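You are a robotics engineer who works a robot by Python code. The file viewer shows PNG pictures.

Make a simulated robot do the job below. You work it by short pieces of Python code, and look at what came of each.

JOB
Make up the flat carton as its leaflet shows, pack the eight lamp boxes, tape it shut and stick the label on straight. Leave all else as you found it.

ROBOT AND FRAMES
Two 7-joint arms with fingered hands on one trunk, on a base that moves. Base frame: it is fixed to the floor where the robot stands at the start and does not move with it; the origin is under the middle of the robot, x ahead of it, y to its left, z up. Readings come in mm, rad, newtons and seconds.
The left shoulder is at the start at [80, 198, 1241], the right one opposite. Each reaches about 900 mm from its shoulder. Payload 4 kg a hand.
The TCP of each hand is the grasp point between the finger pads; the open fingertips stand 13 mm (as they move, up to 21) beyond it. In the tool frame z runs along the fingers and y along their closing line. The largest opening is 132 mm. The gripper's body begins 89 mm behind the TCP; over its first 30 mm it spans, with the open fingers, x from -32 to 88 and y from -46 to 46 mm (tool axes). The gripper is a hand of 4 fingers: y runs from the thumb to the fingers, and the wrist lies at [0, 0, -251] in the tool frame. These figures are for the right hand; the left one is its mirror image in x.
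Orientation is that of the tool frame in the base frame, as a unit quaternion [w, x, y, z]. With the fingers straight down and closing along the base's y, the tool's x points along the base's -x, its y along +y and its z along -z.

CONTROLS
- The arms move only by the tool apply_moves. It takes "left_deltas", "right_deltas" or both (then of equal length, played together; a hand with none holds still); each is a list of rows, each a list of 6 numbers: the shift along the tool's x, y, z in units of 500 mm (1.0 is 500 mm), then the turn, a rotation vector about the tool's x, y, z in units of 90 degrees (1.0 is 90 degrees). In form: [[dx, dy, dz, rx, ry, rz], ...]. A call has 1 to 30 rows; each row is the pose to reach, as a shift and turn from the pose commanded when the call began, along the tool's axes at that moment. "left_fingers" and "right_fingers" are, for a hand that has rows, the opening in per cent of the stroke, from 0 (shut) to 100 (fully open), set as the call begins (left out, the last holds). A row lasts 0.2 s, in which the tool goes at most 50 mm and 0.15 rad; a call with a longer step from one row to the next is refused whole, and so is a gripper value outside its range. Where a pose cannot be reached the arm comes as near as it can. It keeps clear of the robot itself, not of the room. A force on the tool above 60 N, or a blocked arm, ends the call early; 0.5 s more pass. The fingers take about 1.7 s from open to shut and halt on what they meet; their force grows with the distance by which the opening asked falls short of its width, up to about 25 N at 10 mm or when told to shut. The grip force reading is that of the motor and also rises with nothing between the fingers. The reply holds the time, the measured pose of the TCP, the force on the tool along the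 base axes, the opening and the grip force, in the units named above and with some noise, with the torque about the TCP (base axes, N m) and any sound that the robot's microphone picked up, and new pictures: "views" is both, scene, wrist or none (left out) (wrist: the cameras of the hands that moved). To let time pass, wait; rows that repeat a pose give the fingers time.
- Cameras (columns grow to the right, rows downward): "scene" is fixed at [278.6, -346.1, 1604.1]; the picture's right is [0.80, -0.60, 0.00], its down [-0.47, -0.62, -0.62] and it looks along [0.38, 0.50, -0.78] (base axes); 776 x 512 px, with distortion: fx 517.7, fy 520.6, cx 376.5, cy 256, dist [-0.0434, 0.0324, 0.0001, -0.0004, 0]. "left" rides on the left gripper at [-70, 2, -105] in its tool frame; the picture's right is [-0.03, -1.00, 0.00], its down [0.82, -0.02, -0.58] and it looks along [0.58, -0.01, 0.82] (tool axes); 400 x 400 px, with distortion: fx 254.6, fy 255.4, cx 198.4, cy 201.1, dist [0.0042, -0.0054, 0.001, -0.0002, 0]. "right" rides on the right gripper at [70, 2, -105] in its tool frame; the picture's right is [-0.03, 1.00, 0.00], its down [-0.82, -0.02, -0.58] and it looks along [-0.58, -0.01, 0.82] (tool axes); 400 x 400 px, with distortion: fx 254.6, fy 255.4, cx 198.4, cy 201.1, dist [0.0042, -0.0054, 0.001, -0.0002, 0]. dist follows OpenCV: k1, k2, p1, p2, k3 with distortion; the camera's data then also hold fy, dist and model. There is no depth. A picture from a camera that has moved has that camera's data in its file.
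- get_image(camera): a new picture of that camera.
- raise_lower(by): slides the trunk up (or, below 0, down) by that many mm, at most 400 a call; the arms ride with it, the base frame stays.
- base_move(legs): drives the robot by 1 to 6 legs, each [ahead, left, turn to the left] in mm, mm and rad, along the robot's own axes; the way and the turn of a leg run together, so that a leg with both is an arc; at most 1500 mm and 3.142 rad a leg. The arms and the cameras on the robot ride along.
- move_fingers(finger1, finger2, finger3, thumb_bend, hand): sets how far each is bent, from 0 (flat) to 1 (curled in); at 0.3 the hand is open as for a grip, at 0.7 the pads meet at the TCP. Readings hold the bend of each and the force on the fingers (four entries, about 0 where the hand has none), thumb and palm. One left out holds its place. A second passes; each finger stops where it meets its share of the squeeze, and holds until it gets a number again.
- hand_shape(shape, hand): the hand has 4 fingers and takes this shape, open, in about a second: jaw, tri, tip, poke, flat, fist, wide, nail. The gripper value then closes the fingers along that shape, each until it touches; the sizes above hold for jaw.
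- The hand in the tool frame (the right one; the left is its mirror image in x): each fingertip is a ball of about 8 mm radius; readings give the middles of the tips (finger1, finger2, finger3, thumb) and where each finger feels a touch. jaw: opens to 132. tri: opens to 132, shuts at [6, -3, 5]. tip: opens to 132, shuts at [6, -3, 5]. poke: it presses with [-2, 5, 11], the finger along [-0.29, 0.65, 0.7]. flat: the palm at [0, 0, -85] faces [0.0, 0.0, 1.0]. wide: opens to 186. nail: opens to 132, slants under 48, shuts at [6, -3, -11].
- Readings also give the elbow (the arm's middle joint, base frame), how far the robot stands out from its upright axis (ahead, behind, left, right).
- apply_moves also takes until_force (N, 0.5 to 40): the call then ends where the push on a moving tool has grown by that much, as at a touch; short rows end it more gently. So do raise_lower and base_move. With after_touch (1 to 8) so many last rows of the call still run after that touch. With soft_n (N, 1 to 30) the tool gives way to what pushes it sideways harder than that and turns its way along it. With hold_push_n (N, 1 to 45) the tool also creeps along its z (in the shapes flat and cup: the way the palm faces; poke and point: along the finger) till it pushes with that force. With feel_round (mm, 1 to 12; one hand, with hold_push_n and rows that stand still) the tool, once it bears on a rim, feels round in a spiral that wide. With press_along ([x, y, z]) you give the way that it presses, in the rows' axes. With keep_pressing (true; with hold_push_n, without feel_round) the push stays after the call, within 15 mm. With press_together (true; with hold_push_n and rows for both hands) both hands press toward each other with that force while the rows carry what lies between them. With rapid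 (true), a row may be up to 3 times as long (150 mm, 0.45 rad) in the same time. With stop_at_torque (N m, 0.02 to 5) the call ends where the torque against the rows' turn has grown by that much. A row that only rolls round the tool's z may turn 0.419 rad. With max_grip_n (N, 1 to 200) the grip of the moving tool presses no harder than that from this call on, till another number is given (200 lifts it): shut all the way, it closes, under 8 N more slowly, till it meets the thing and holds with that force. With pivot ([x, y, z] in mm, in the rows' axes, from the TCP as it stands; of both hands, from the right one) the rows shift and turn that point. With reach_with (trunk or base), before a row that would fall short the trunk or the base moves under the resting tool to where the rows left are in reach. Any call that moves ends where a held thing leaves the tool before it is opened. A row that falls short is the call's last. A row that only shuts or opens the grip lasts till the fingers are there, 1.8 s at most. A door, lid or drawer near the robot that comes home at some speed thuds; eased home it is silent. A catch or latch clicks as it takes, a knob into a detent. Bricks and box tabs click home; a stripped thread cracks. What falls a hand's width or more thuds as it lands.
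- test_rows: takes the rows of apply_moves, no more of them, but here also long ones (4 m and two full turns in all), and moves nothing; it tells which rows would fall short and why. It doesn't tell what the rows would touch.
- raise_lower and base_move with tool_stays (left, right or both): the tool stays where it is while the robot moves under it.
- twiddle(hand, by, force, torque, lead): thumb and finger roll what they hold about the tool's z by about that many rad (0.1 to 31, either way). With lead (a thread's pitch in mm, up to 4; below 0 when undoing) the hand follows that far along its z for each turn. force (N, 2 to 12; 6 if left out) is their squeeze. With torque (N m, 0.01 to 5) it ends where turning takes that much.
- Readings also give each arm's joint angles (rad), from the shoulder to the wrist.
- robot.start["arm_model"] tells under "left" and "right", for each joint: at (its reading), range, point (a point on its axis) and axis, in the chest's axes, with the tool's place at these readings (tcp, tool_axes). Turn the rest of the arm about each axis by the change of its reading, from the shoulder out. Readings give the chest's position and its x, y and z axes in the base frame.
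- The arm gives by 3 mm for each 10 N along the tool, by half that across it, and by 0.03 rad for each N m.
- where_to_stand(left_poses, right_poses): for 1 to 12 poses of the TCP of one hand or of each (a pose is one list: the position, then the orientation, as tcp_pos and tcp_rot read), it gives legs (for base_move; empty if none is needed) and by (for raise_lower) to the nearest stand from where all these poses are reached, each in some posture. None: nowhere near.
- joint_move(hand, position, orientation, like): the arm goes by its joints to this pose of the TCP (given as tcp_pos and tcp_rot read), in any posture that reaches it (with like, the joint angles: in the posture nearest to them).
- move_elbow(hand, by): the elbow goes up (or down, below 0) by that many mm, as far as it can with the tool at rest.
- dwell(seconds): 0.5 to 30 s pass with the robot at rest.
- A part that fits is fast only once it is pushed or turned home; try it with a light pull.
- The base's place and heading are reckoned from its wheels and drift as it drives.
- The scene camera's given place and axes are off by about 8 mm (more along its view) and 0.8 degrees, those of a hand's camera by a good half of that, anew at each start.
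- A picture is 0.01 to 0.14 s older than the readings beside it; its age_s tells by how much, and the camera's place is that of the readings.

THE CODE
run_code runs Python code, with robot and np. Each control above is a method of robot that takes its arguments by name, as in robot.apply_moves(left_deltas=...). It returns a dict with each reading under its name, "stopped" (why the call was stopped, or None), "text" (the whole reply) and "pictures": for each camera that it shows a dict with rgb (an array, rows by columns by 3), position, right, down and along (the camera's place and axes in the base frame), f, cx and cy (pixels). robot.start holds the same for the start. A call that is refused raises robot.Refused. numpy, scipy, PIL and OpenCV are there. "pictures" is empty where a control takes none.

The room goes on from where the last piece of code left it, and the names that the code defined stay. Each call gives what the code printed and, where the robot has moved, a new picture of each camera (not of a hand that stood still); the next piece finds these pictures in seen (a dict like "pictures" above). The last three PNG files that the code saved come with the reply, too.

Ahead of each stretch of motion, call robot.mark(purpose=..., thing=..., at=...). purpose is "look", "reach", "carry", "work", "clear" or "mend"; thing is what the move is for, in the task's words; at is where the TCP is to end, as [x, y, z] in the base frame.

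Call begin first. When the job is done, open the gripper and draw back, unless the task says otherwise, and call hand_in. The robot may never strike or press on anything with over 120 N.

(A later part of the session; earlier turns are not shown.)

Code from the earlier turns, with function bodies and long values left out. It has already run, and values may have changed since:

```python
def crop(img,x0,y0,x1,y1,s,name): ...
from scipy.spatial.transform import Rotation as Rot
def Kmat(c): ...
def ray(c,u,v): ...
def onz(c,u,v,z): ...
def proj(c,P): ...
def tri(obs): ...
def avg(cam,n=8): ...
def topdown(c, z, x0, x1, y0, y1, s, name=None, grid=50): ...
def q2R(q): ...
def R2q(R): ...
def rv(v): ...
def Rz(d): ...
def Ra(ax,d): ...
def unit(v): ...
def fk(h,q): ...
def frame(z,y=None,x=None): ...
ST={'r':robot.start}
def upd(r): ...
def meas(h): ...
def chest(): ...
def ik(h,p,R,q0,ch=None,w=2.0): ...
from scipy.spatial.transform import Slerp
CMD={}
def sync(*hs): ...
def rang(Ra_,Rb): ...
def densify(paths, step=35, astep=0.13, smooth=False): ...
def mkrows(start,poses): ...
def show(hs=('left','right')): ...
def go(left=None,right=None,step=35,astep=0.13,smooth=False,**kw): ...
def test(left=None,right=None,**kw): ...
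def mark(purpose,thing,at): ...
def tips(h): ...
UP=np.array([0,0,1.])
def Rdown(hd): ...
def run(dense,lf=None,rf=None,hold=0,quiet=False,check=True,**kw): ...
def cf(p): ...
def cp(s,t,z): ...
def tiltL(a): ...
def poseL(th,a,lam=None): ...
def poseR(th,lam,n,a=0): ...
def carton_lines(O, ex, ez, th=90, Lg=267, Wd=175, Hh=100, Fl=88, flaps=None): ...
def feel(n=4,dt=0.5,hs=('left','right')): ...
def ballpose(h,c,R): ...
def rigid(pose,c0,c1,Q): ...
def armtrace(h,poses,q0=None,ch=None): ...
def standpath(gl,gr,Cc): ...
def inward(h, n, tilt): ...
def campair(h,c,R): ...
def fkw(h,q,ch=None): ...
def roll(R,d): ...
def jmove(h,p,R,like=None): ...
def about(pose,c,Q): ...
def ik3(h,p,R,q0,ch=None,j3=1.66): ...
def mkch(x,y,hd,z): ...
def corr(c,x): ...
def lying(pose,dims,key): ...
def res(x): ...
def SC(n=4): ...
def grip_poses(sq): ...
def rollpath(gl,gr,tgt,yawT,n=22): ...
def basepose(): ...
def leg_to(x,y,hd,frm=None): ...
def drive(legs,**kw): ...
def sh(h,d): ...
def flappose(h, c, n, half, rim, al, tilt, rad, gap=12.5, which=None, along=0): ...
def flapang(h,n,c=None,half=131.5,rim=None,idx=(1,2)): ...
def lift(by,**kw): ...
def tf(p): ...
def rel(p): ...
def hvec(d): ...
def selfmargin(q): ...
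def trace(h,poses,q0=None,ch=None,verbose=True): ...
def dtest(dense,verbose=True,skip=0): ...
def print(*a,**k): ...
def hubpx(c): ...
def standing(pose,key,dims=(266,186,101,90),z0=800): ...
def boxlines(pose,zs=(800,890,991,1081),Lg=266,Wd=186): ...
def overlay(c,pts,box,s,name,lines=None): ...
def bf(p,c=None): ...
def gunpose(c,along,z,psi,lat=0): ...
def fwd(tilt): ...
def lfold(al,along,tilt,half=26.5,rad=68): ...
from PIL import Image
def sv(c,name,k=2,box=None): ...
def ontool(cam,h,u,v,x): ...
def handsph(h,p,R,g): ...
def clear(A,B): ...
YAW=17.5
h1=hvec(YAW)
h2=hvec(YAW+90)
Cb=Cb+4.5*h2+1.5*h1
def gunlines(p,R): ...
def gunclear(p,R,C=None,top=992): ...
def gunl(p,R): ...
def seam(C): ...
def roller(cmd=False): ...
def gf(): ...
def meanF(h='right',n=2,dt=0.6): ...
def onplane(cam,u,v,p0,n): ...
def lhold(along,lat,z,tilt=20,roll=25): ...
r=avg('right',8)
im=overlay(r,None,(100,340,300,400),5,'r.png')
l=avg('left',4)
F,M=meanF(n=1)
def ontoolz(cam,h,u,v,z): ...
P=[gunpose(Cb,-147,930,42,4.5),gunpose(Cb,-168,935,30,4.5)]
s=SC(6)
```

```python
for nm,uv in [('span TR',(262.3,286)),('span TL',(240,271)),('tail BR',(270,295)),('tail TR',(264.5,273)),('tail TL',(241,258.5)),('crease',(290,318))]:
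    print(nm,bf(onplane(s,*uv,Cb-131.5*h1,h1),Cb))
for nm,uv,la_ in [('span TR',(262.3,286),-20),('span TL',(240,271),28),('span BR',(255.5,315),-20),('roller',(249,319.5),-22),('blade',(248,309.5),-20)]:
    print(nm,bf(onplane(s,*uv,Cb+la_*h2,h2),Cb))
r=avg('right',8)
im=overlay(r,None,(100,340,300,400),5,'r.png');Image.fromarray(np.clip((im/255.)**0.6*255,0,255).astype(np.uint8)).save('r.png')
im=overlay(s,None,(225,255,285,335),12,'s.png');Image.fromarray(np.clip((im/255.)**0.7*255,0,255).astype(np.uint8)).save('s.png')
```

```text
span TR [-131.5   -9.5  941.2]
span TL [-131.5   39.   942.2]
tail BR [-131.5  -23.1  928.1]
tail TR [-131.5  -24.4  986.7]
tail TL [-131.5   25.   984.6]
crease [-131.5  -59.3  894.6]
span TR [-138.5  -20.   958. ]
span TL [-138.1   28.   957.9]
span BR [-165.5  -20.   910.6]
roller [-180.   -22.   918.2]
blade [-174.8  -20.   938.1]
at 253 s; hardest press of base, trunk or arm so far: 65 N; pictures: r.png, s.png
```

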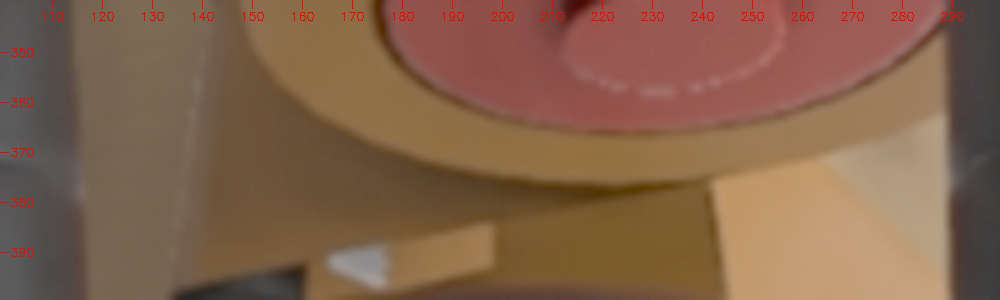

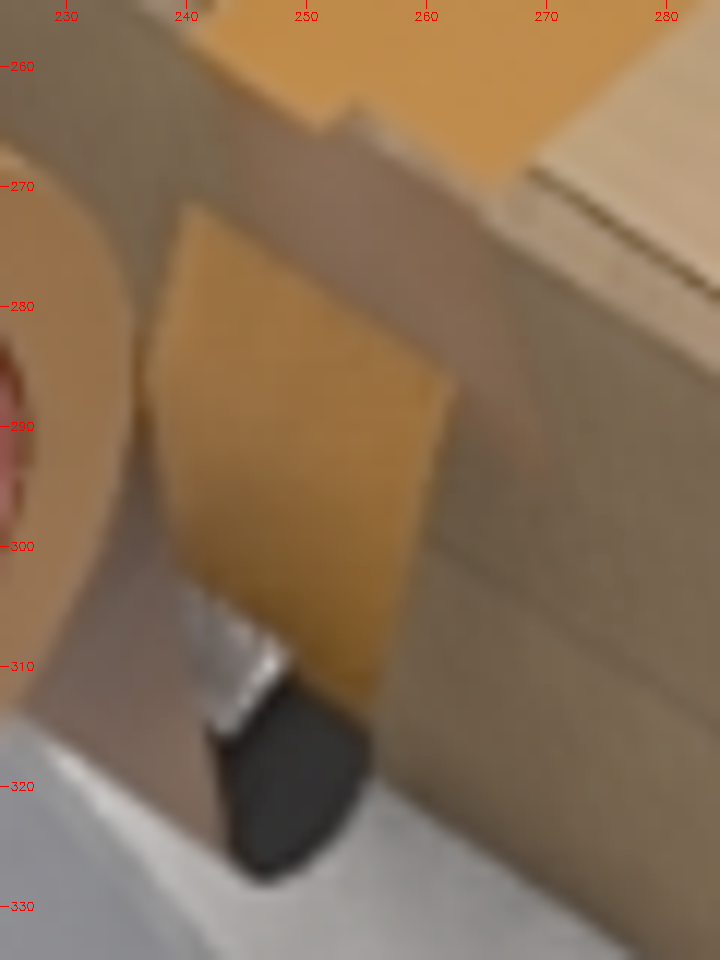

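```python
for z in (-26,-20,-14,-8,-2): print(z,*ontoolz(r,'right',198.5,393,z))
for nm,uv,z in [('roller L',(133,398),-22),('roller R',(161,398),-22),('blade',(177,396.5),-20)]: print(nm,*ontoolz(r,'right',*uv,z))
for uv in [(242,377),(244.5,396),(262,370)]: print(uv,bf(onz(r,*uv,987),Cb))
for uv in [(240,382),(222,396)]: print(uv,bf(onplane(r,*uv,Cb-131.5*h1,h1),Cb))
```

```text
-26 [-182.    -2.5  -26. ] [-176.2  -24.9  972.7]
-20 [-200.8   -3.   -20. ] [-160.1  -18.8  963.1]
-14 [-219.6   -3.5  -14. ] [-143.9  -12.8  953.6]
-8 [-238.3   -4.    -8. ] [-127.7   -6.8  944. ]
-2 [-257.1   -4.5   -2. ] [-111.6   -0.8  934.4]
roller L [-205.1  -61.8  -22. ] [-184.9  -20.4  909.7]
roller R [-205.6  -36.7  -22. ] [-172.3  -20.6  931.4]
blade [-208.7  -22.7  -20. ] [-162.8  -18.7  942.1]
(242, 377) [-112.6    3.8  987. ]
(244.5, 396) [-112.4  -12.3  987. ]
(262, 370) [-43.8  32.9 987. ]
(240, 382) [-131.5   -7.2  992. ]
(222, 396) [-131.5  -14.9  972.1]
at 253 s; hardest press of base, trunk or arm so far: 65 N; pictures: none, as the robot has not moved
```

```python
ROLLER=np.array([-205.3,-49.3,4.5]);GROT=5.4
def gunpose(c,along,z,psi,lat=0):
    a=np.radians(psi-GROT);R=frame(h2,x=-h1*np.cos(a)+UP*np.sin(a))
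    return (c*[1,1,0]+h1*along+h2*lat+UP*z-R@ROLLER,R)
def rollclear(a,z,ps,edge=(-131,988)):
    cx=a-123*np.cos(np.radians(ps+29));cz=z+123*np.sin(np.radians(ps+29))
    return round(float(np.hypot(max(edge[0]-cx,0),max(cz-edge[1],0))-55),1)
print(roller(),roller(True))
W=[(-188,903,48),(-200,882,61)];print([rollclear(*w) for w in W])
P=[gunpose(Cb,*w,4.5) for w in W]
mark('work','cut the tape',P[-1][0])
r_=go(right=P,step=25,astep=0.1,hold=1,quiet=True);print(roller(),gf(),ST['r']['right_finger forces'])
r=avg('right',8);s=SC(6)
im=overlay(r,None,(100,340,300,400),5,'r.png');Image.fromarray(np.clip((im/255.)**0.6*255,0,255).astype(np.uint8)).save('r.png')
overlay(s,None,(180,230,330,380),6,'s.png');print()
```

```text
[-178.6    6.   920.7] [-180.6    4.5  919.6]
[36.6, 16.1]
[-196.5    3.7  883.2] {'along': np.float64(-0.3), 'lat': np.float64(-0.4), 'up': np.float64(0.7), 'M2': np.float64(0.25)} [24.7, 22.9, 24.3, 0.0, 25.4, 0.0]
at 255 s; hardest press of base, trunk or arm so far: 65 N; pictures: scene, right, r.png, s.png
```

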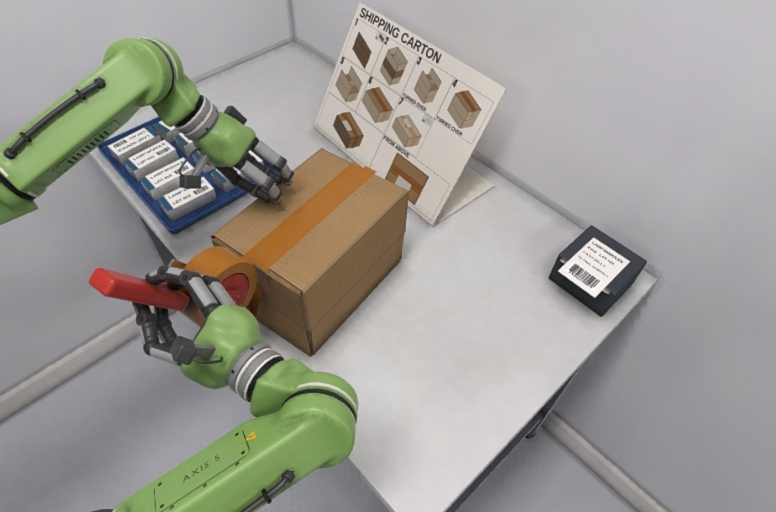

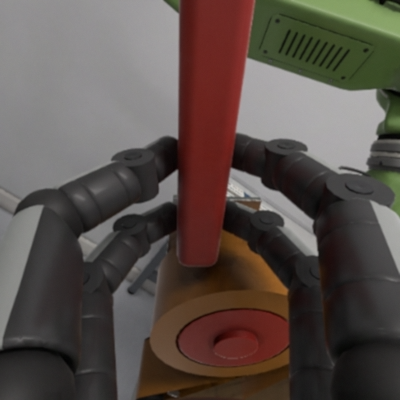

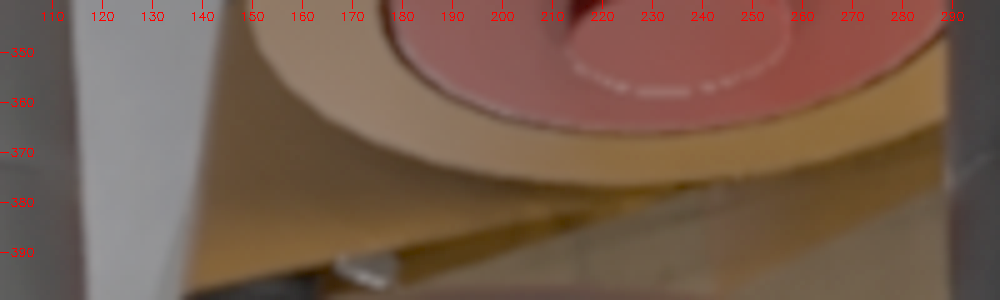

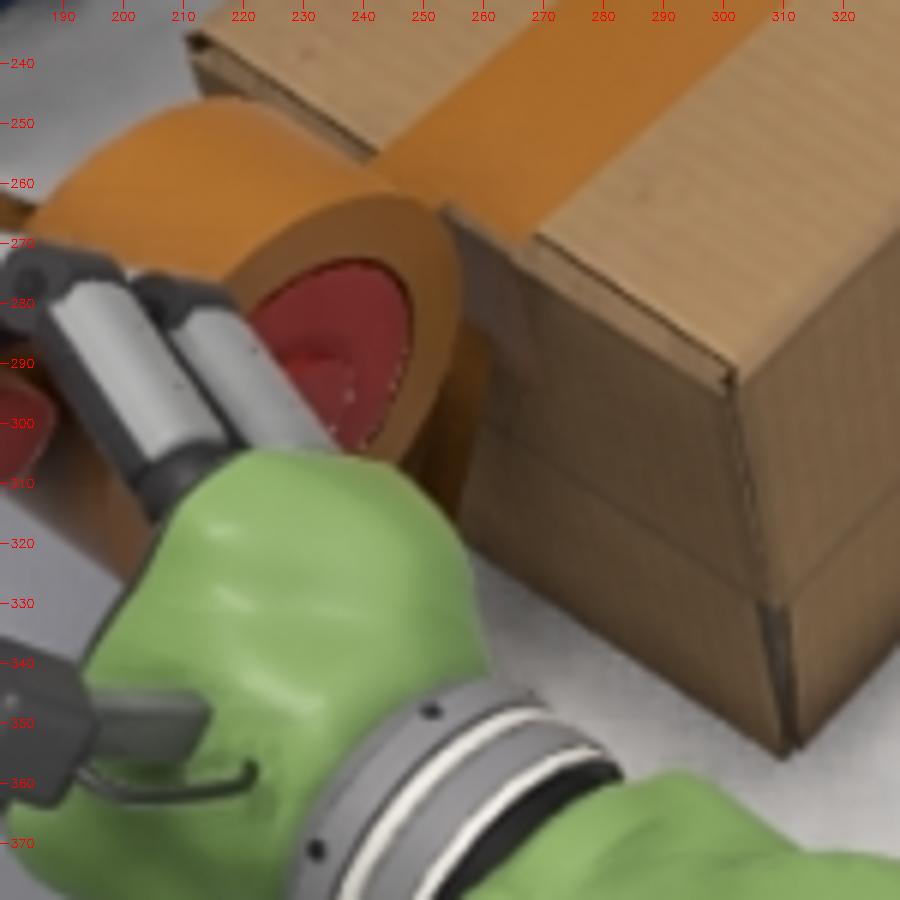

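```python
W=[(-212,862,68),(-226,845,75)];print([rollclear(*w) for w in W])
P=[gunpose(Cb,*w,4.5) for w in W]
mark('work','cut the tape',P[-1][0])
r_=go(right=P,step=25,astep=0.1,hold=1,quiet=True);print(roller(),gf(),ST['r']['right_finger forces'])
r=avg('right',8);s=SC(6)
im=overlay(r,None,(100,340,300,400),5,'r.png');Image.fromarray(np.clip((im/255.)**0.6*255,0,255).astype(np.uint8)).save('r.png')
overlay(s,None,(180,230,330,380),6,'s.png');print()
```

```text
[11.0, 10.2]
>> heard: snap
[-223.4    4.8  844.1] {'along': np.float64(-0.4), 'lat': np.float64(-0.5), 'up': np.float64(-0.2), 'M2': np.float64(0.2)} [23.6, 23.2, 23.9, 0.0, 24.0, 0.1]
at 257 s; hardest press of base, trunk or arm so far: 65 N; pictures: scene, right, r.png, s.png
```

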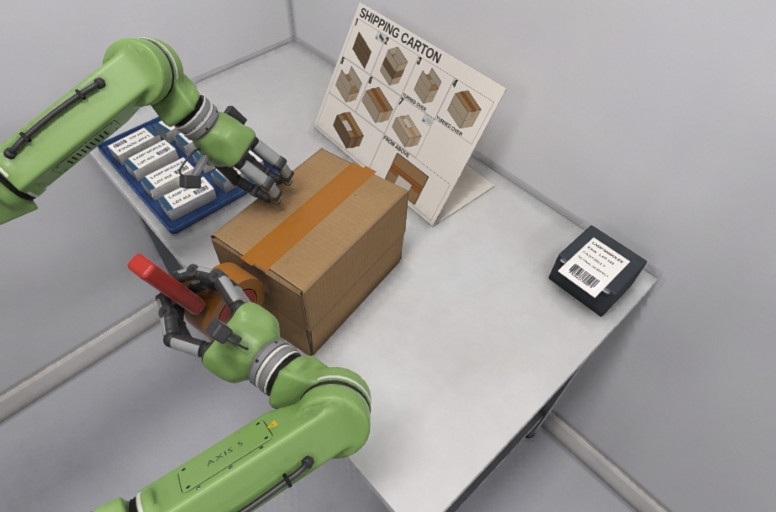

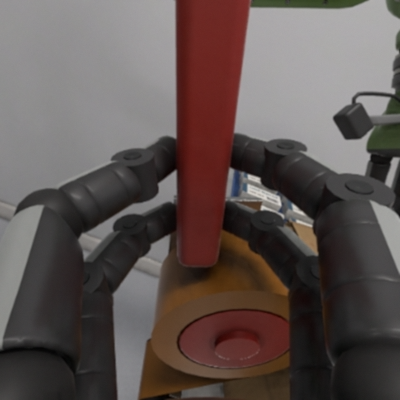

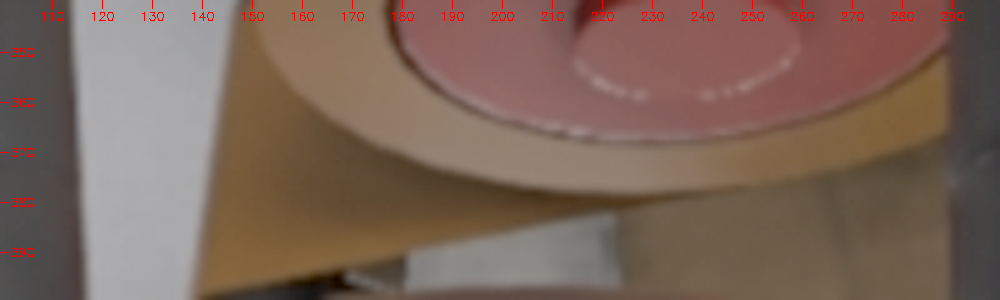

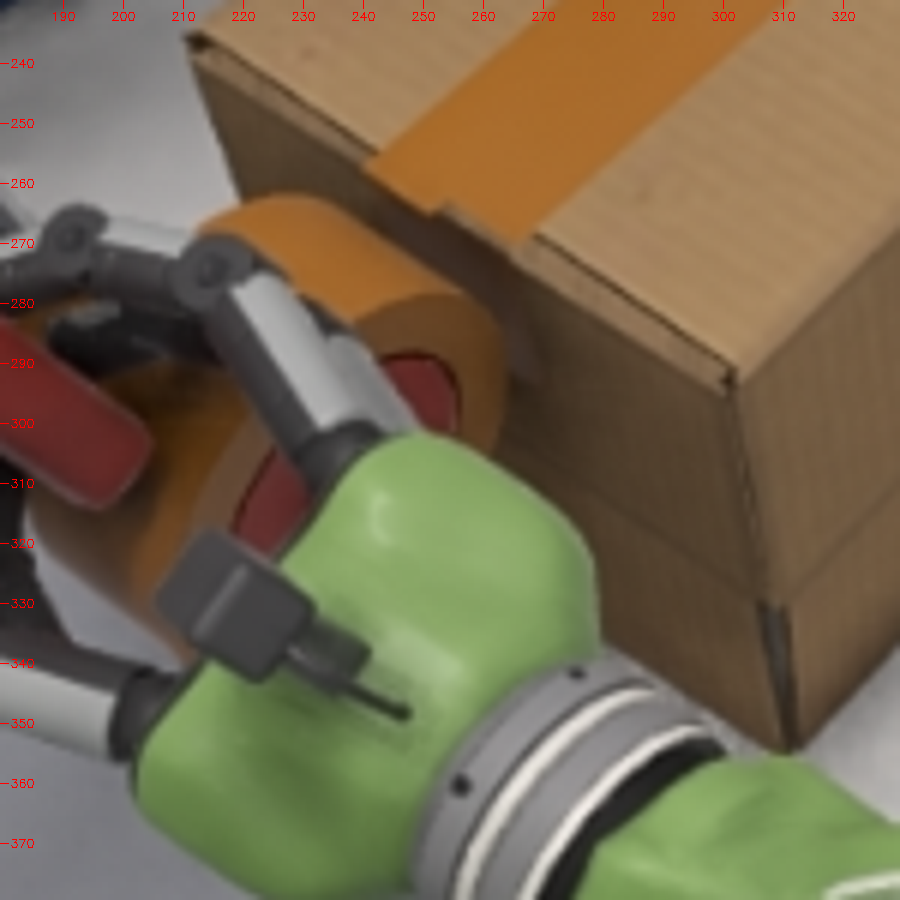

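```python
r=avg('right',6)
for nm,uv,z in [('roller L',(138,398.5),-22),('roller R',(165,398.5),-22),('roll L',(153,338),-21)]: print(nm,*ontoolz(r,'right',*uv,z))
T=tips('left');th_=T[3]
def Lre(tilt,roll):
    Rn=Ra(h1,-roll)@fwd(tilt);return about(CMD['left'],th_,Rn@CMD['left'][1].T)
qL=ST['r']['left_joint angles']
for tl,ro in [(8,22),(5,15),(8,12)]:
    for ch in [chest(),mkch(69,113,13.2,1330),mkch(80,110,18,1330),mkch(85,90,18,1330)]:
        print(tl,ro,end=' ');trace('left',[Lre(tl,ro)],ch=ch)
ROLLER=np.array([-206,-45.5,4.5]);GROT=4.3
for ch in [mkch(69,113,13.2,1330),mkch(80,110,18,1330),mkch(85,90,18,1330)]:
    trace('right',[gunpose(Cb,*a,3) for a in [(60,1040,88),(160,1005,95),(158,930,97),(20,1015,135)]],q0=[0.14,0.8,0.6,0.1,2.37,-2.24,0.82],ch=ch)
```

```text
roller L [-195.   -57.6  -22. ] [-234.7  -21.8  850.7]
roller R [-195.5  -34.2  -22. ] [-212.6  -21.7  858.5]
roll L [-94.3 -31.7 -21. ] [-246.1  -21.2  954. ]
8 22 left q [ -13  112   37    4   82 -158  -92] err 0 0.00 m 1.80 elbow [ 135.  290. 1277.] wrist [ 437.  320. 1230.] wloc [699. 117. -97.]
8 22 left q [ -24  -72  165  108  108 -216  -38] err 0 0.00 m 0.21 elbow [ 147.  323. 1133.] wrist [ 438.  321. 1231.] wloc [407. 118. -99.]
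8 22 left q [ -32  -69  165  104  107 -216  -39] err 0 0.00 m 0.31 elbow [ 146.  322. 1134.] wrist [ 438.  321. 1231.] wloc [406.  90. -99.]
8 22 left q [ -26  -71  165  107  111 -219  -42] err 0 0.00 m 0.24 elbow [ 147.  305. 1133.] wrist [ 438.  321. 1231.] wloc [407. 110. -99.]
5 15 left q [ -17  137   -9   27   74 -167  -83] err 2 0.01 m 2.18 elbow [ 151.  278. 1281.] wrist [ 455.  297. 1240.] wloc [710.  90. -87.]
5 15 left q [ -30  -60  166   97  107 -232  -25] err 0 0.00 m 0.38 elbow [ 169.  318. 1140.] wrist [ 459.  298. 1240.] wloc [421.  91. -90.]
5 15 left q [ -38  -57  166   93  106 -231  -27] err 0 0.00 m 0.47 elbow [ 168.  317. 1142.] wrist [ 459.  298. 1240.] wloc [418.  61. -90.]
5 15 left q [ -33  -60  166   96  109 -234  -29] err 0 0.00 m 0.40 elbow [ 168.  301. 1140.] wrist [ 459.  298. 1240.] wloc [419.  82. -90.]
8 12 left q [ -19  123   20   13   65 -163  -82] err 0 0.00 m 2.10 elbow [ 145.  270. 1283.] wrist [ 449.  282. 1242.] wloc [701.  76. -85.]
8 12 left q [ -35  -63  165  101   97 -229  -25] err 0 0.00 m 0.39 elbow [ 163.  316. 1138.] wrist [ 450.  282. 1242.] wloc [410.  77. -88.]
8 12 left q [ -43  -60  165   97   96 -228  -26] err 0 0.00 m 0.48 elbow [ 162.  314. 1140.] wrist [ 450.  282. 1242.] wloc [405.  49. -88.]
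8 12 left q [ -37  -63  165  101   99 -230  -30] err 0 0.00 m 0.40 elbow [ 162.  298. 1138.] wrist [ 450.  282. 1242.] wloc [407.  69. -88.]
right q [  18   20  153    3  246 -230   93] err 0 0.00 m 0.79 elbow [ 384.  -52. 1227.] wrist [ 690.  -37. 1250.] wloc [ 570. -288.  -80.]
right q [  13  109   37    4  234 -222   73] err 0 0.00 m 1.68 elbow [ 509.  -30. 1268.] wrist [ 809.    1. 1211.] wloc [ 695. -278. -119.]
right q [  13  124  -16   31  229 -217   62] err 4 0.03 m 1.83 elbow [ 513.  -29. 1229.] wrist [ 805.    0. 1137.] wloc [ 691. -278. -193.]
right q [  14  155  -41    3  227 -221  109] err 0 0.00 m 2.15 elbow [ 525.  -30. 1291.] wrist [ 792.   -5. 1141.] wloc [ 677. -280. -189.]
right q [  28    4  165   10  248 -232   97] err 0 0.00 m 0.62 elbow [ 385.  -48. 1218.] wrist [ 690.  -37. 1250.] wloc [ 535. -328.  -80.]
right q [  22   81   73    3  237 -223   81] err 0 0.00 m 1.40 elbow [ 505.  -27. 1245.] wrist [ 809.    1. 1210.] wloc [ 660. -329. -120.]
right q [  22   95   39    3  232 -222   64] err 0 0.00 m 1.54 elbow [ 523.  -25. 1229.] wrist [ 814.    2. 1134.] wloc [ 665. -329. -196.]
right q [  23   69   74    3  235 -224  140] err 0 0.00 m 1.28 elbow [ 493.  -30. 1211.] wrist [ 791.   -5. 1142.] wloc [ 641. -329. -188.]
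right q [  24    1  165   15  243 -225   94] err 0 0.00 m 0.60 elbow [ 386.  -61. 1213.] wrist [ 690.  -37. 1250.] wloc [ 536. -308.  -80.]
right q [  19   79   76    3  234 -218   79] err 0 0.00 m 1.38 elbow [ 506.  -38. 1243.] wrist [ 809.    1. 1210.] wloc [ 661. -309. -120.]
right q [  19   91   43    3  229 -217   62] err 0 0.00 m 1.51 elbow [ 523.  -35. 1226.] wrist [ 814.    2. 1134.] wloc [ 666. -309. -196.]
right q [  19   66   77    3  232 -219  137] err 0 0.00 m 1.25 elbow [ 494.  -41. 1210.] wrist [ 791.   -5. 1142.] wloc [ 642. -309. -188.]
at 257 s; hardest press of base, trunk or arm so far: 65 N; pictures: none, as the robot has not moved
```

```python
PR=[gunpose(Cb,-238,900,68,0),gunpose(Cb,-228,985,78,-35),gunpose(Cb,-205,1040,88,-70)]
Ln=Lre(9,18);Ln=(Ln[0]+UP*1.5,Ln[1])
L0=CMD['left'];sl=Slerp([0,1],Rot.from_matrix([L0[1],Ln[1]]))
PL=[about(L0,th_,sl(t).as_matrix()@L0[1].T) for t in (0.33,0.66)]+[Ln]
d=densify({'left':PL,'right':PR},35,0.12,True)
print([gunclear(*a)[0] for a in d['right']])
mark('mend','tape tail on the far wall',gunpose(Cb,158,930,97,3)[0])
r_=run(d);print([bf(t,Cb) for t in tips('left')])
r_=drive([leg_to(80,110,18)],tool_stays='left');show();print(roller())
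```

```text
[25, 39, 50, 58, 59, 59, 61, 61]
left p [ 505.4  245.  1013.6] err [ 6.1  2.6 12.6] z [ 25. -24. -94.] x [92. 35. 16.] F [6.0, 2.4, 21.2] M [0.03, 0.31, -0.03] open 8.3 ff [0.0, 0.0, 0.0, 0.0, 20.3, 0.0] q [-0.15, 1.02, 0.32, 0.39, 0.83, -1.79, -0.75]
right p [ 384.7   54.6 1249. ] err [ 0.9  1.1 -0.7] z [-30.  95.   1.] x [-11.  -4.  99.] F [-0.1, 0.9, -3.2] M [-0.04, 0.1, -0.01] open 16.9 ff [23.6, 23.7, 23.7, 0.0, 24.0, 0.0] q [0.34, 0.48, 0.98, 0.41, 2.74, -2.57, 1.24]
t 259.9 stopped None
[array([ -25.5,   57.6, 1009.5]), array([  10.1,   59.4, 1015.9]), array([  10. ,   83.2, 1007.9]), array([ -25.9,   80. , 1004.4])]
base 83 112 18.7 [83.2, 113.3, 0.329] None [657.0, 275.0, 299.0, 435.0]
left p [ 503.9  250.  1011.8] err [0. 0. 0.] z [ 24. -25. -94.] x [92. 36. 15.] F [0.4, -1.1, 24.5] M [-0.1, 0.55, 0.03] open 8.2 ff [0.0, 0.0, 0.1, 0.0, 24.6, 0.0] q [-0.36, -0.55, 1.49, 1.19, 1.14, -2.37, -0.2]
right p [ 676.5  176.4 1248.3] err [0. 0. 0.] z [-39.  92.   0.] x [-10.  -5.  99.] F [0.0, 0.4, -4.2] M [-0.05, 0.1, 0.01] open 16.9 ff [23.5, 23.8, 23.3, 0.1, 24.0, 0.0] q [0.34, 0.48, 0.97, 0.4, 2.74, -2.57, 1.24]
t 266.6 stopped None
[ 111.4  -42.1 1038.5]
at 267 s; hardest press of base, trunk or arm so far: 65 N; pictures: scene, right, left
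```

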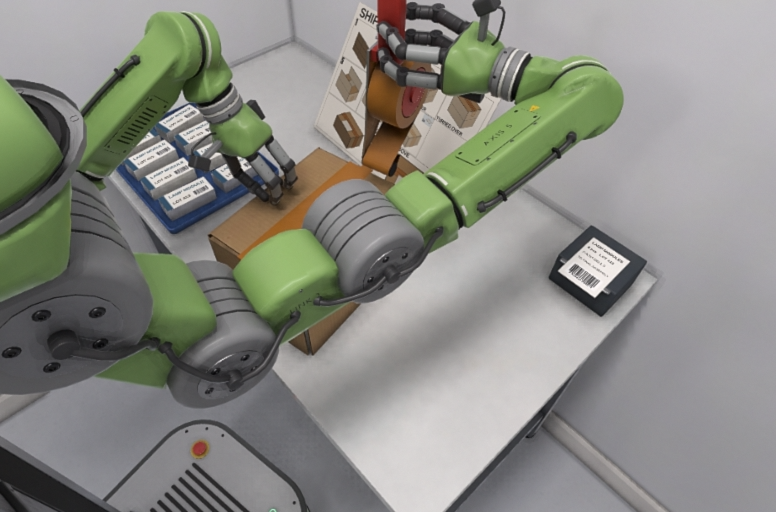

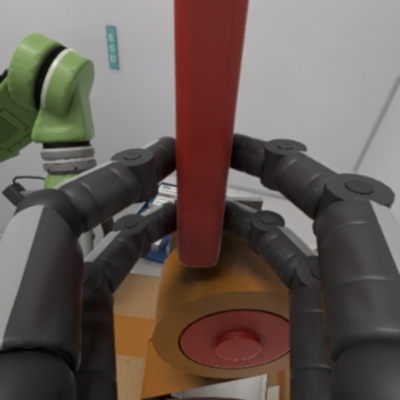

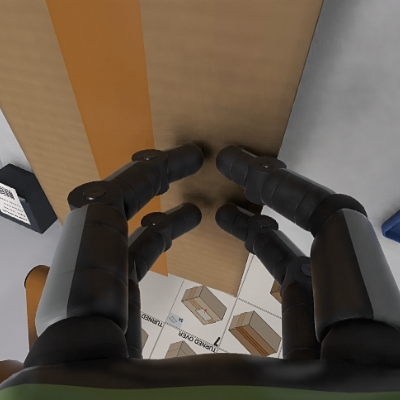

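```python
P=[gunpose(Cb,160,1030,91,-15),gunpose(Cb,178,1005,93,5)]
r_=go(right=P,step=30,smooth=True,hold=1,quiet=True);print(roller(),gf())
r=avg('right',8);l=avg('left',4)
im=overlay(r,None,(100,270,200,400),8,'r.png',seam(Cb)+boxlines([Cb[0],Cb[1],YAW],zs=(890,989)))
overlay(l,None,(0,0,400,400),2.5,'l.png',seam(Cb)+boxlines([Cb[0],Cb[1],YAW],zs=(890,989)));print()
```

```text
[ 179.2    4.2 1007.9] {'along': np.float64(0.9), 'lat': np.float64(-0.4), 'up': np.float64(-0.5), 'M2': np.float64(0.07)}
at 269 s; hardest press of base, trunk or arm so far: 65 N; pictures: scene, right, r.png, l.png
```

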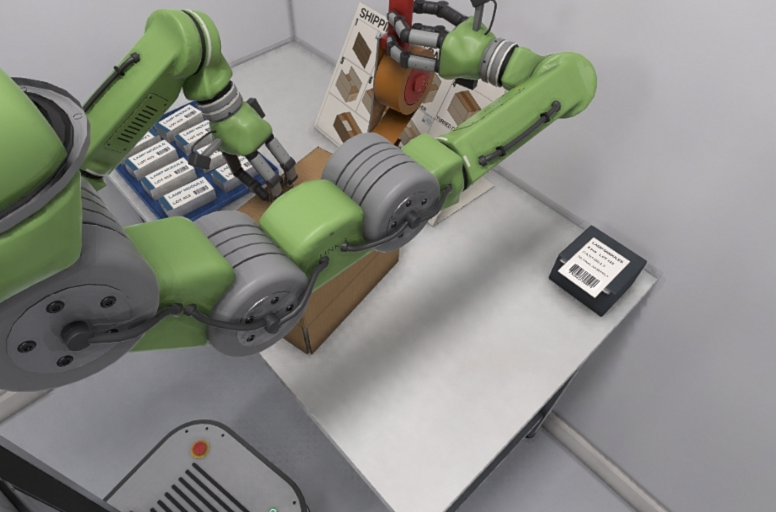

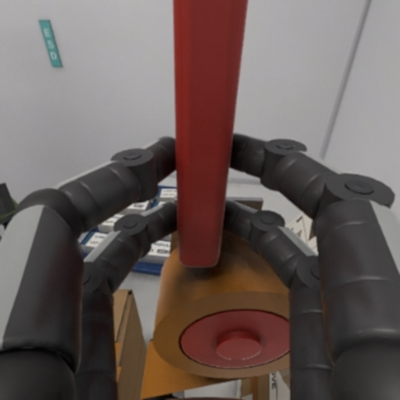

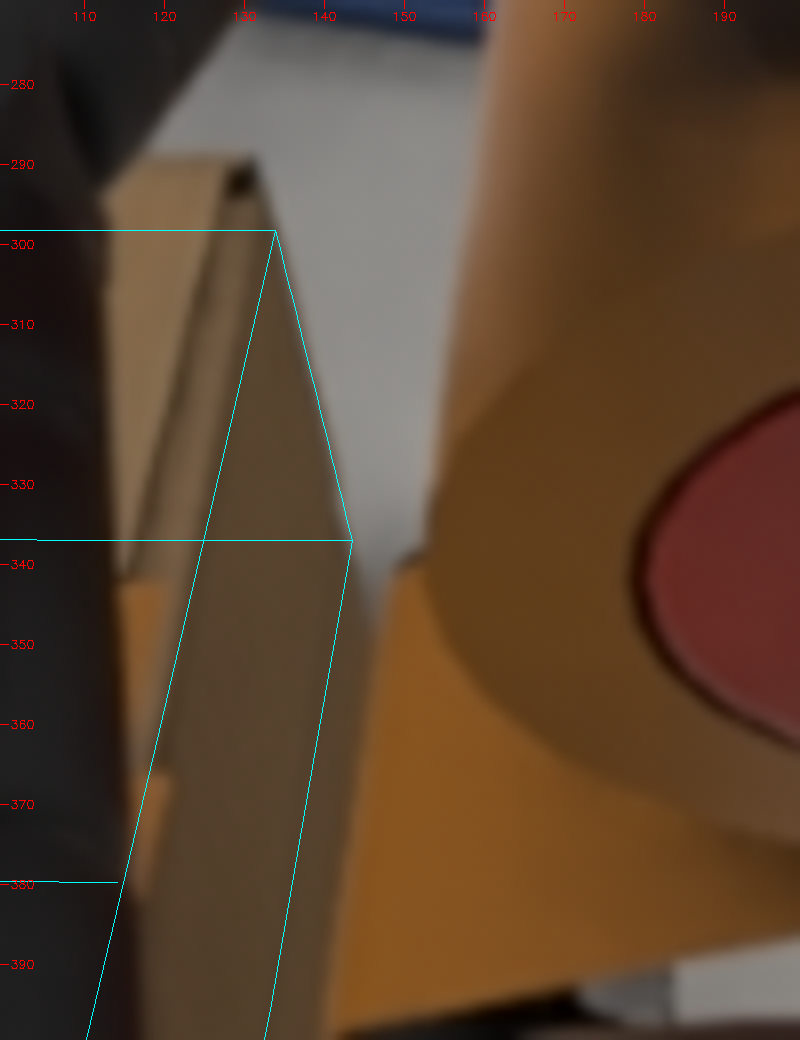

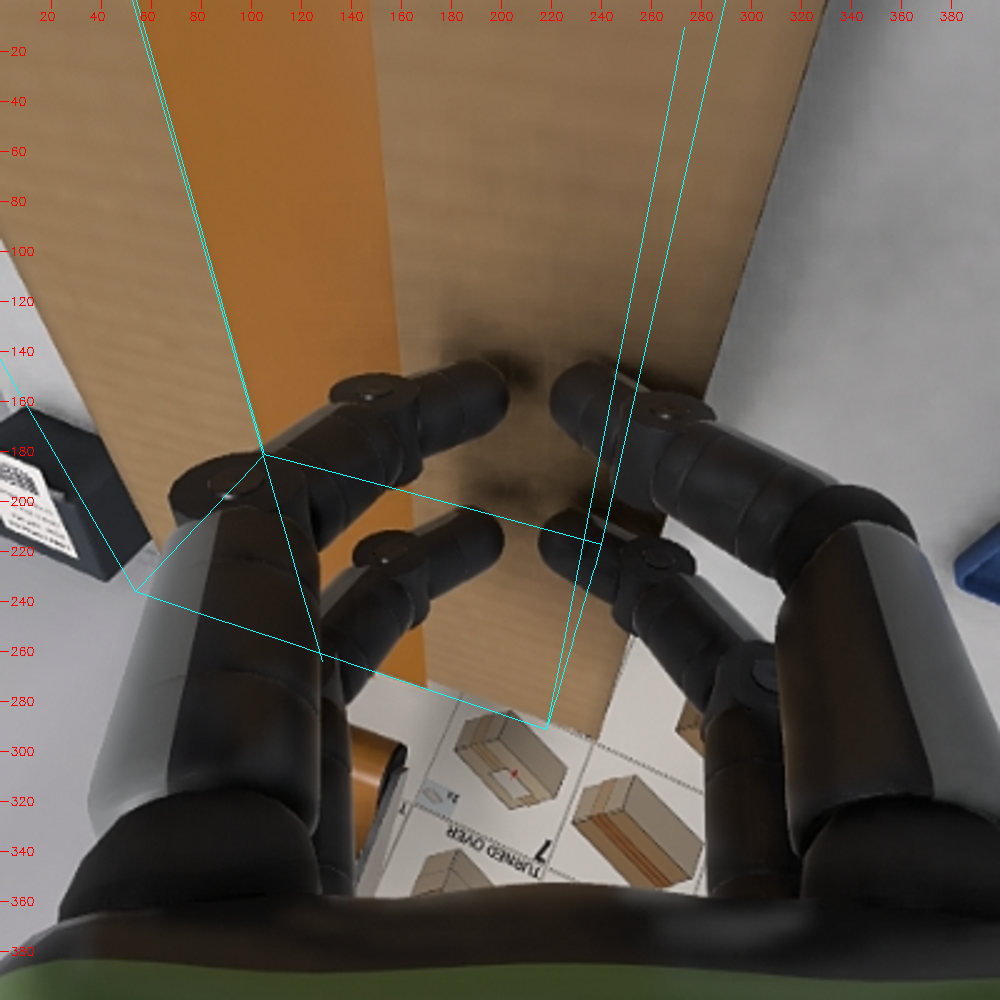

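```python
Cb=Cb+13.5*h2;c=Cb.copy();YAW=18;h1=hvec(YAW);h2=hvec(YAW+90)
def heard(r): return [l for l in r['text'].split('\n') if l.startswith('heard')]
mark('mend','tape tail on the far wall',gunpose(Cb,130,932,99,2.5)[0])
go(right=[gunpose(Cb,163,965,96,2.5),gunpose(Cb,150,932,99,2.5)],step=30,smooth=True,quiet=True)
for a in (136,130,125,121):
    r_=go(right=[gunpose(Cb,a,932,99,2.5)],step=5,quiet=True);g=gf();print(a,roller(),g,ST['r']['right_finger forces'],ST['r']['left_contact_force'])
    if heard(r_) or g['along']>6: break
```

```text
136 [138.1   2.2 933.6] {'along': np.float64(1.9), 'lat': np.float64(-0.7), 'up': np.float64(1.1), 'M2': np.float64(-0.28)} [22.6, 25.5, 20.6, 0.0, 25.7, 0.1] [-1.4, -1.0, 5.2]
130 [132.4   3.4 931.1] {'along': np.float64(1.4), 'lat': np.float64(0.1), 'up': np.float64(1.2), 'M2': np.float64(-0.4)} [22.6, 26.4, 20.0, 0.0, 26.3, 0.0] [-1.3, -0.7, 5.3]
125 [127.2   2.2 934.4] {'along': np.float64(2.6), 'lat': np.float64(0.4), 'up': np.float64(0.2), 'M2': np.float64(-0.53)} [22.5, 27.0, 19.8, 0.0, 26.6, 0.0] [-1.4, -0.8, 5.4]
121 [123.4   2.1 932.6] {'along': np.float64(3.5), 'lat': np.float64(0.1), 'up': np.float64(0.3), 'M2': np.float64(-0.57)} [22.4, 27.5, 19.3, 0.1, 27.0, 0.0] [-1.6, -0.2, 6.4]
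at 273 s; hardest press of base, trunk or arm so far: 65 N; pictures: scene, right
```

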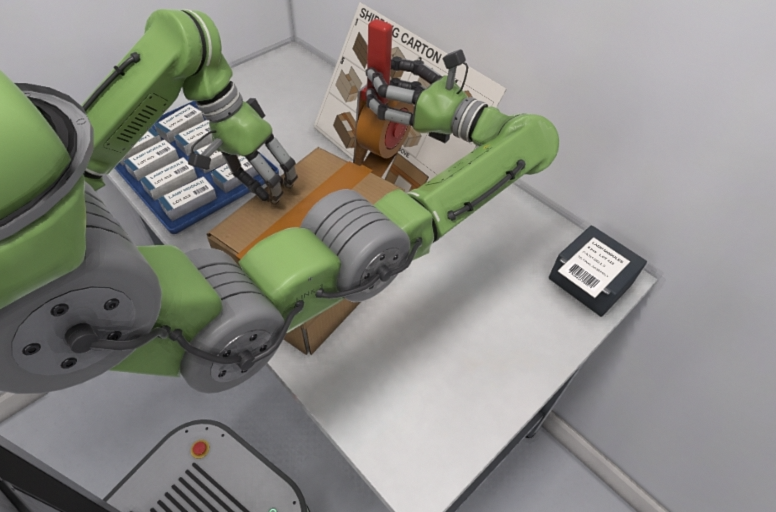

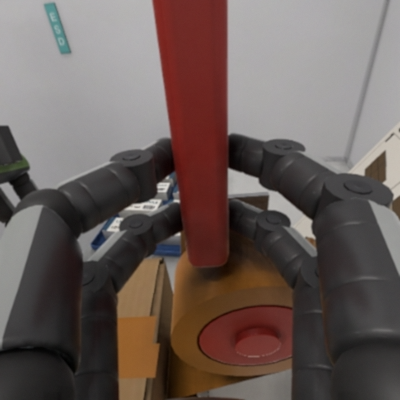

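```python
sync('left')
go(left=[sh('left',-UP*10)],step=10,quiet=True);print(ST['r']['left_contact_force'])
for a in (116,112,108,104):
    r_=go(right=[gunpose(Cb,a,932,99,2.5)],step=5,quiet=True);g=gf();print(a,roller(),g,ST['r']['right_finger forces'],ST['r']['left_contact_force'])
    if heard(r_) or g['along']>6.5: break
```

```text
[-4.3, 0.9, 14.8]
116 [119.2   4.1 933.2] {'along': np.float64(3.5), 'lat': np.float64(0.7), 'up': np.float64(0.6), 'M2': np.float64(-0.7)} [22.1, 28.2, 18.6, 0.0, 28.1, 0.0] [-2.6, -0.4, 17.9]
112 [116.6   2.2 932.4] {'along': np.float64(3.9), 'lat': np.float64(-0.7), 'up': np.float64(0.4), 'M2': np.float64(-0.81)} [21.8, 28.8, 17.9, 0.0, 28.1, 0.0] [-3.0, -1.2, 19.5]
108 [113.    2.9 933. ] {'along': np.float64(5.0), 'lat': np.float64(0.3), 'up': np.float64(0.8), 'M2': np.float64(-0.88)} [22.0, 29.1, 18.0, 0.0, 28.5, 0.1] [-4.3, -1.7, 21.3]
104 [108.8   2.9 933. ] {'along': np.float64(4.4), 'lat': np.float64(-0.2), 'up': np.float64(1.1), 'M2': np.float64(-0.97)} [22.1, 29.9, 17.3, 0.1, 29.5, 0.0] [-3.6, -1.8, 21.8]
at 276 s; hardest press of base, trunk or arm so far: 65 N; pictures: scene, right
```

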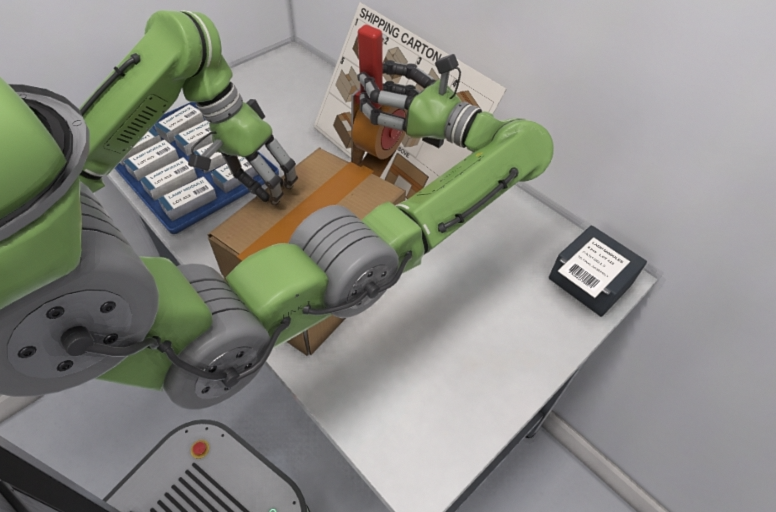

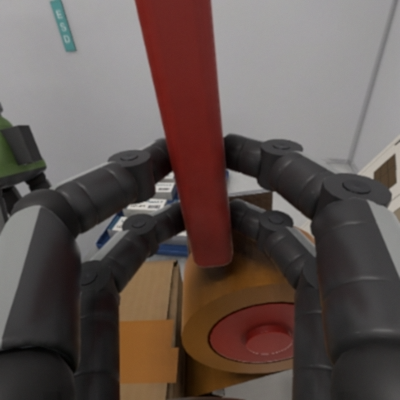

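```python
for k in range(2):
    p,R=CMD['right'];Pn=(p+UP*5,Ra(h2,2.5)@R)
    r_=go(right=[Pn],step=5,astep=0.03,hold=1,quiet=True);g=gf();print(roller(),g,ST['r']['right_finger forces'],ST['r']['left_contact_force'])
    if heard(r_): break
```

```text
[103.6   3.3 940.8] {'along': np.float64(6.6), 'lat': np.float64(-0.1), 'up': np.float64(-1.0), 'M2': np.float64(-1.15)} [21.8, 31.5, 16.3, 0.1, 31.2, 0.1] [-2.4, -1.9, 22.2]
[ 95.4   3.6 947.9] {'along': np.float64(6.3), 'lat': np.float64(0.9), 'up': np.float64(-0.4), 'M2': np.float64(-1.27)} [21.4, 33.1, 15.3, 0.0, 32.6, 0.0] [-3.6, -1.4, 22.5]
at 279 s; hardest press of base, trunk or arm so far: 65 N; pictures: scene, right
```

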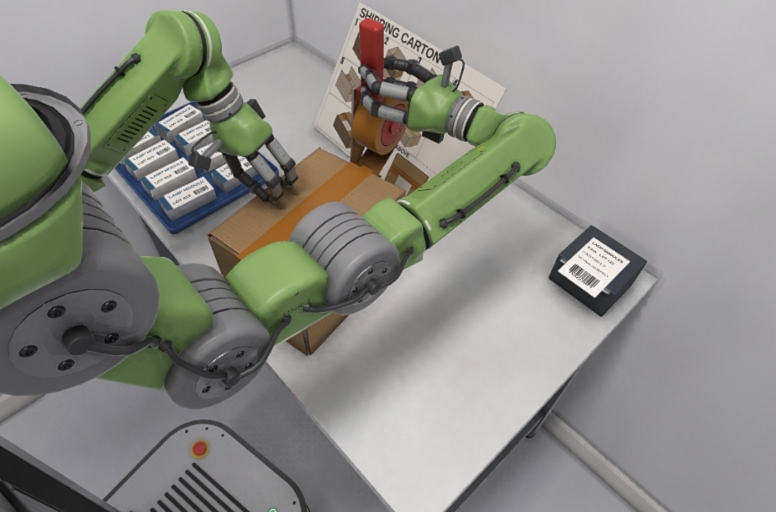

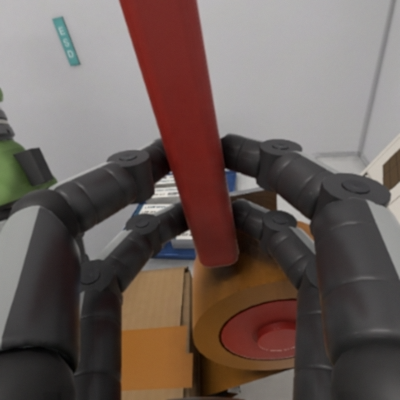

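```python
r=avg('right',6)
im=overlay(r,None,(150,330,300,400),6,'r0.png');Image.fromarray(np.clip((im/255.)**0.6*255,0,255).astype(np.uint8)).save('r0.png')
for k in range(2):
    r_=go(right=[sh('right',UP*17)],step=8.5,quiet=True);g=gf();print(roller(),g,ST['r']['right_finger forces'],ST['r']['left_contact_force'],heard(r_))
r=avg('right',6)
im=overlay(r,None,(150,330,300,400),6,'r.png');Image.fromarray(np.clip((im/255.)**0.6*255,0,255).astype(np.uint8)).save('r.png')
s=SC(6);overlay(s,None,(320,110,420,210),9,'s.png');print()
```

```text
>> heard: rip
[ 95.5   1.1 963.5] {'along': np.float64(6.5), 'lat': np.float64(-0.2), 'up': np.float64(-0.2), 'M2': np.float64(-1.29)} [21.6, 32.9, 15.3, 0.0, 32.9, 0.0] [-6.3, -2.5, 21.6] ['heard: rip']
[ 94.9   1.7 982. ] {'along': np.float64(6.7), 'lat': np.float64(-0.8), 'up': np.float64(-0.3), 'M2': np.float64(-1.33)} [21.5, 33.0, 15.2, 0.0, 32.8, 0.1] [-3.3, -1.5, 21.6] []
at 280 s; hardest press of base, trunk or arm so far: 65 N; pictures: scene, right, r0.png, r.png, s.png
```

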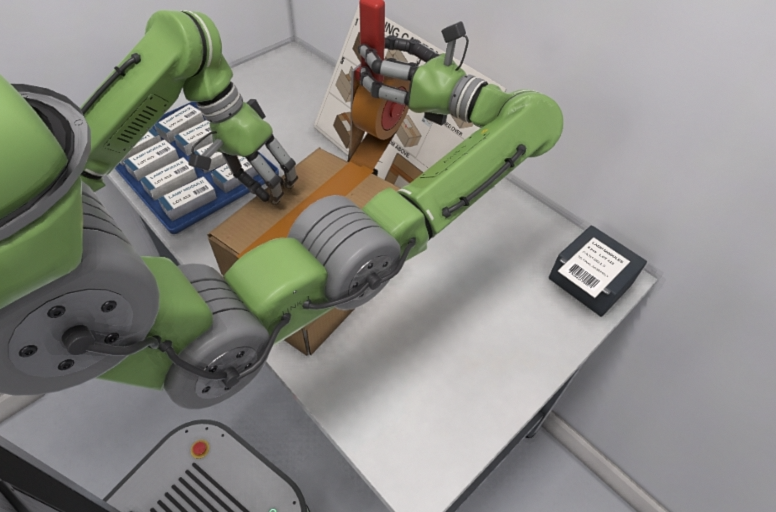

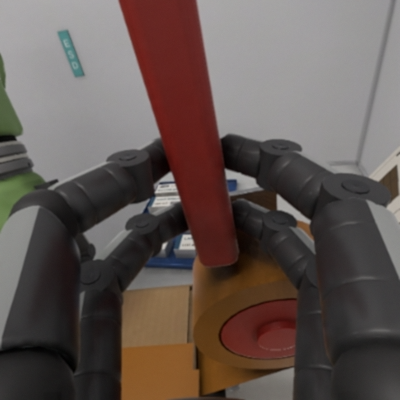

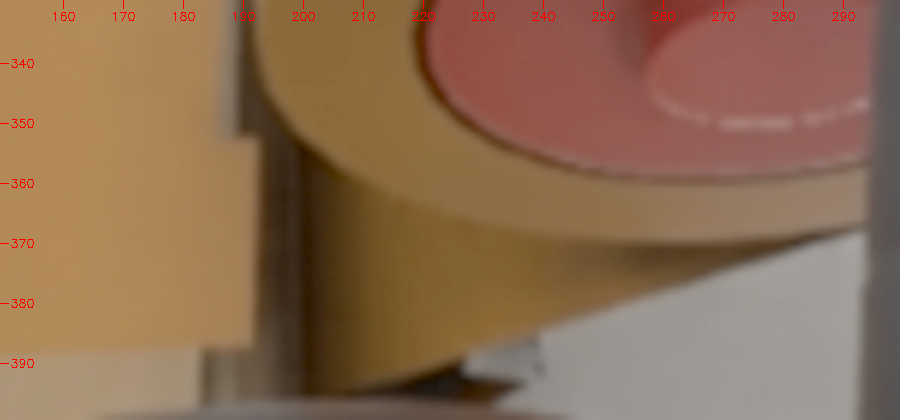

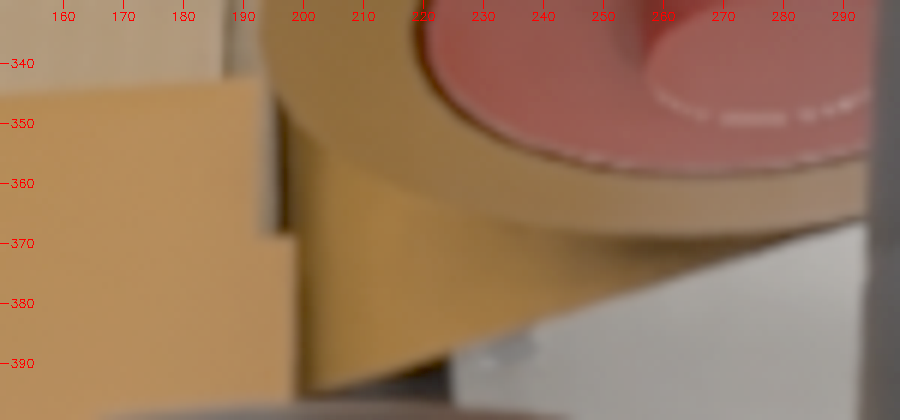

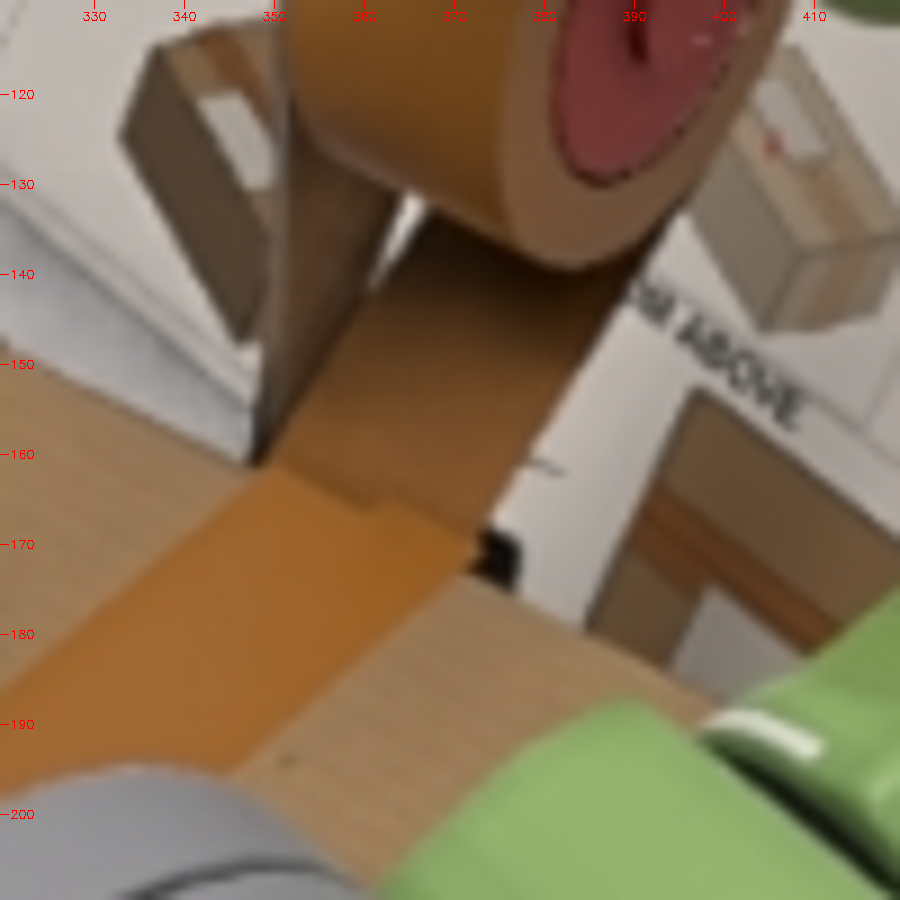

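```python
for nm,uv,z in [('roller L',(199,398),-22),('roller R',(225,396),-22),('blade',(239,392),-20)]: print(nm,*ontoolz(r,'right',*uv,z))
print(meas('right')[0])
r_=go(right=[sh('right',UP*9)],step=4.5,quiet=True);g=gf();print(roller(),g,heard(r_))
```

```text
roller L [-191.4   -2.9  -22. ] [139.1 -24.6 991.2]
roller R [-187.7   19.   -22. ] [161.3 -24.5 992.1]
blade [-185.6   30.9  -20. ] [173.4 -22.5 992.7]
[ 689.8  241.2 1180.7]
>> heard: rip
[ 95.6   1.8 991. ] {'along': np.float64(6.8), 'lat': np.float64(-0.2), 'up': np.float64(-0.2), 'M2': np.float64(-1.2)} ['heard: rip']
at 281 s; hardest press of base, trunk or arm so far: 65 N; pictures: scene, right
```

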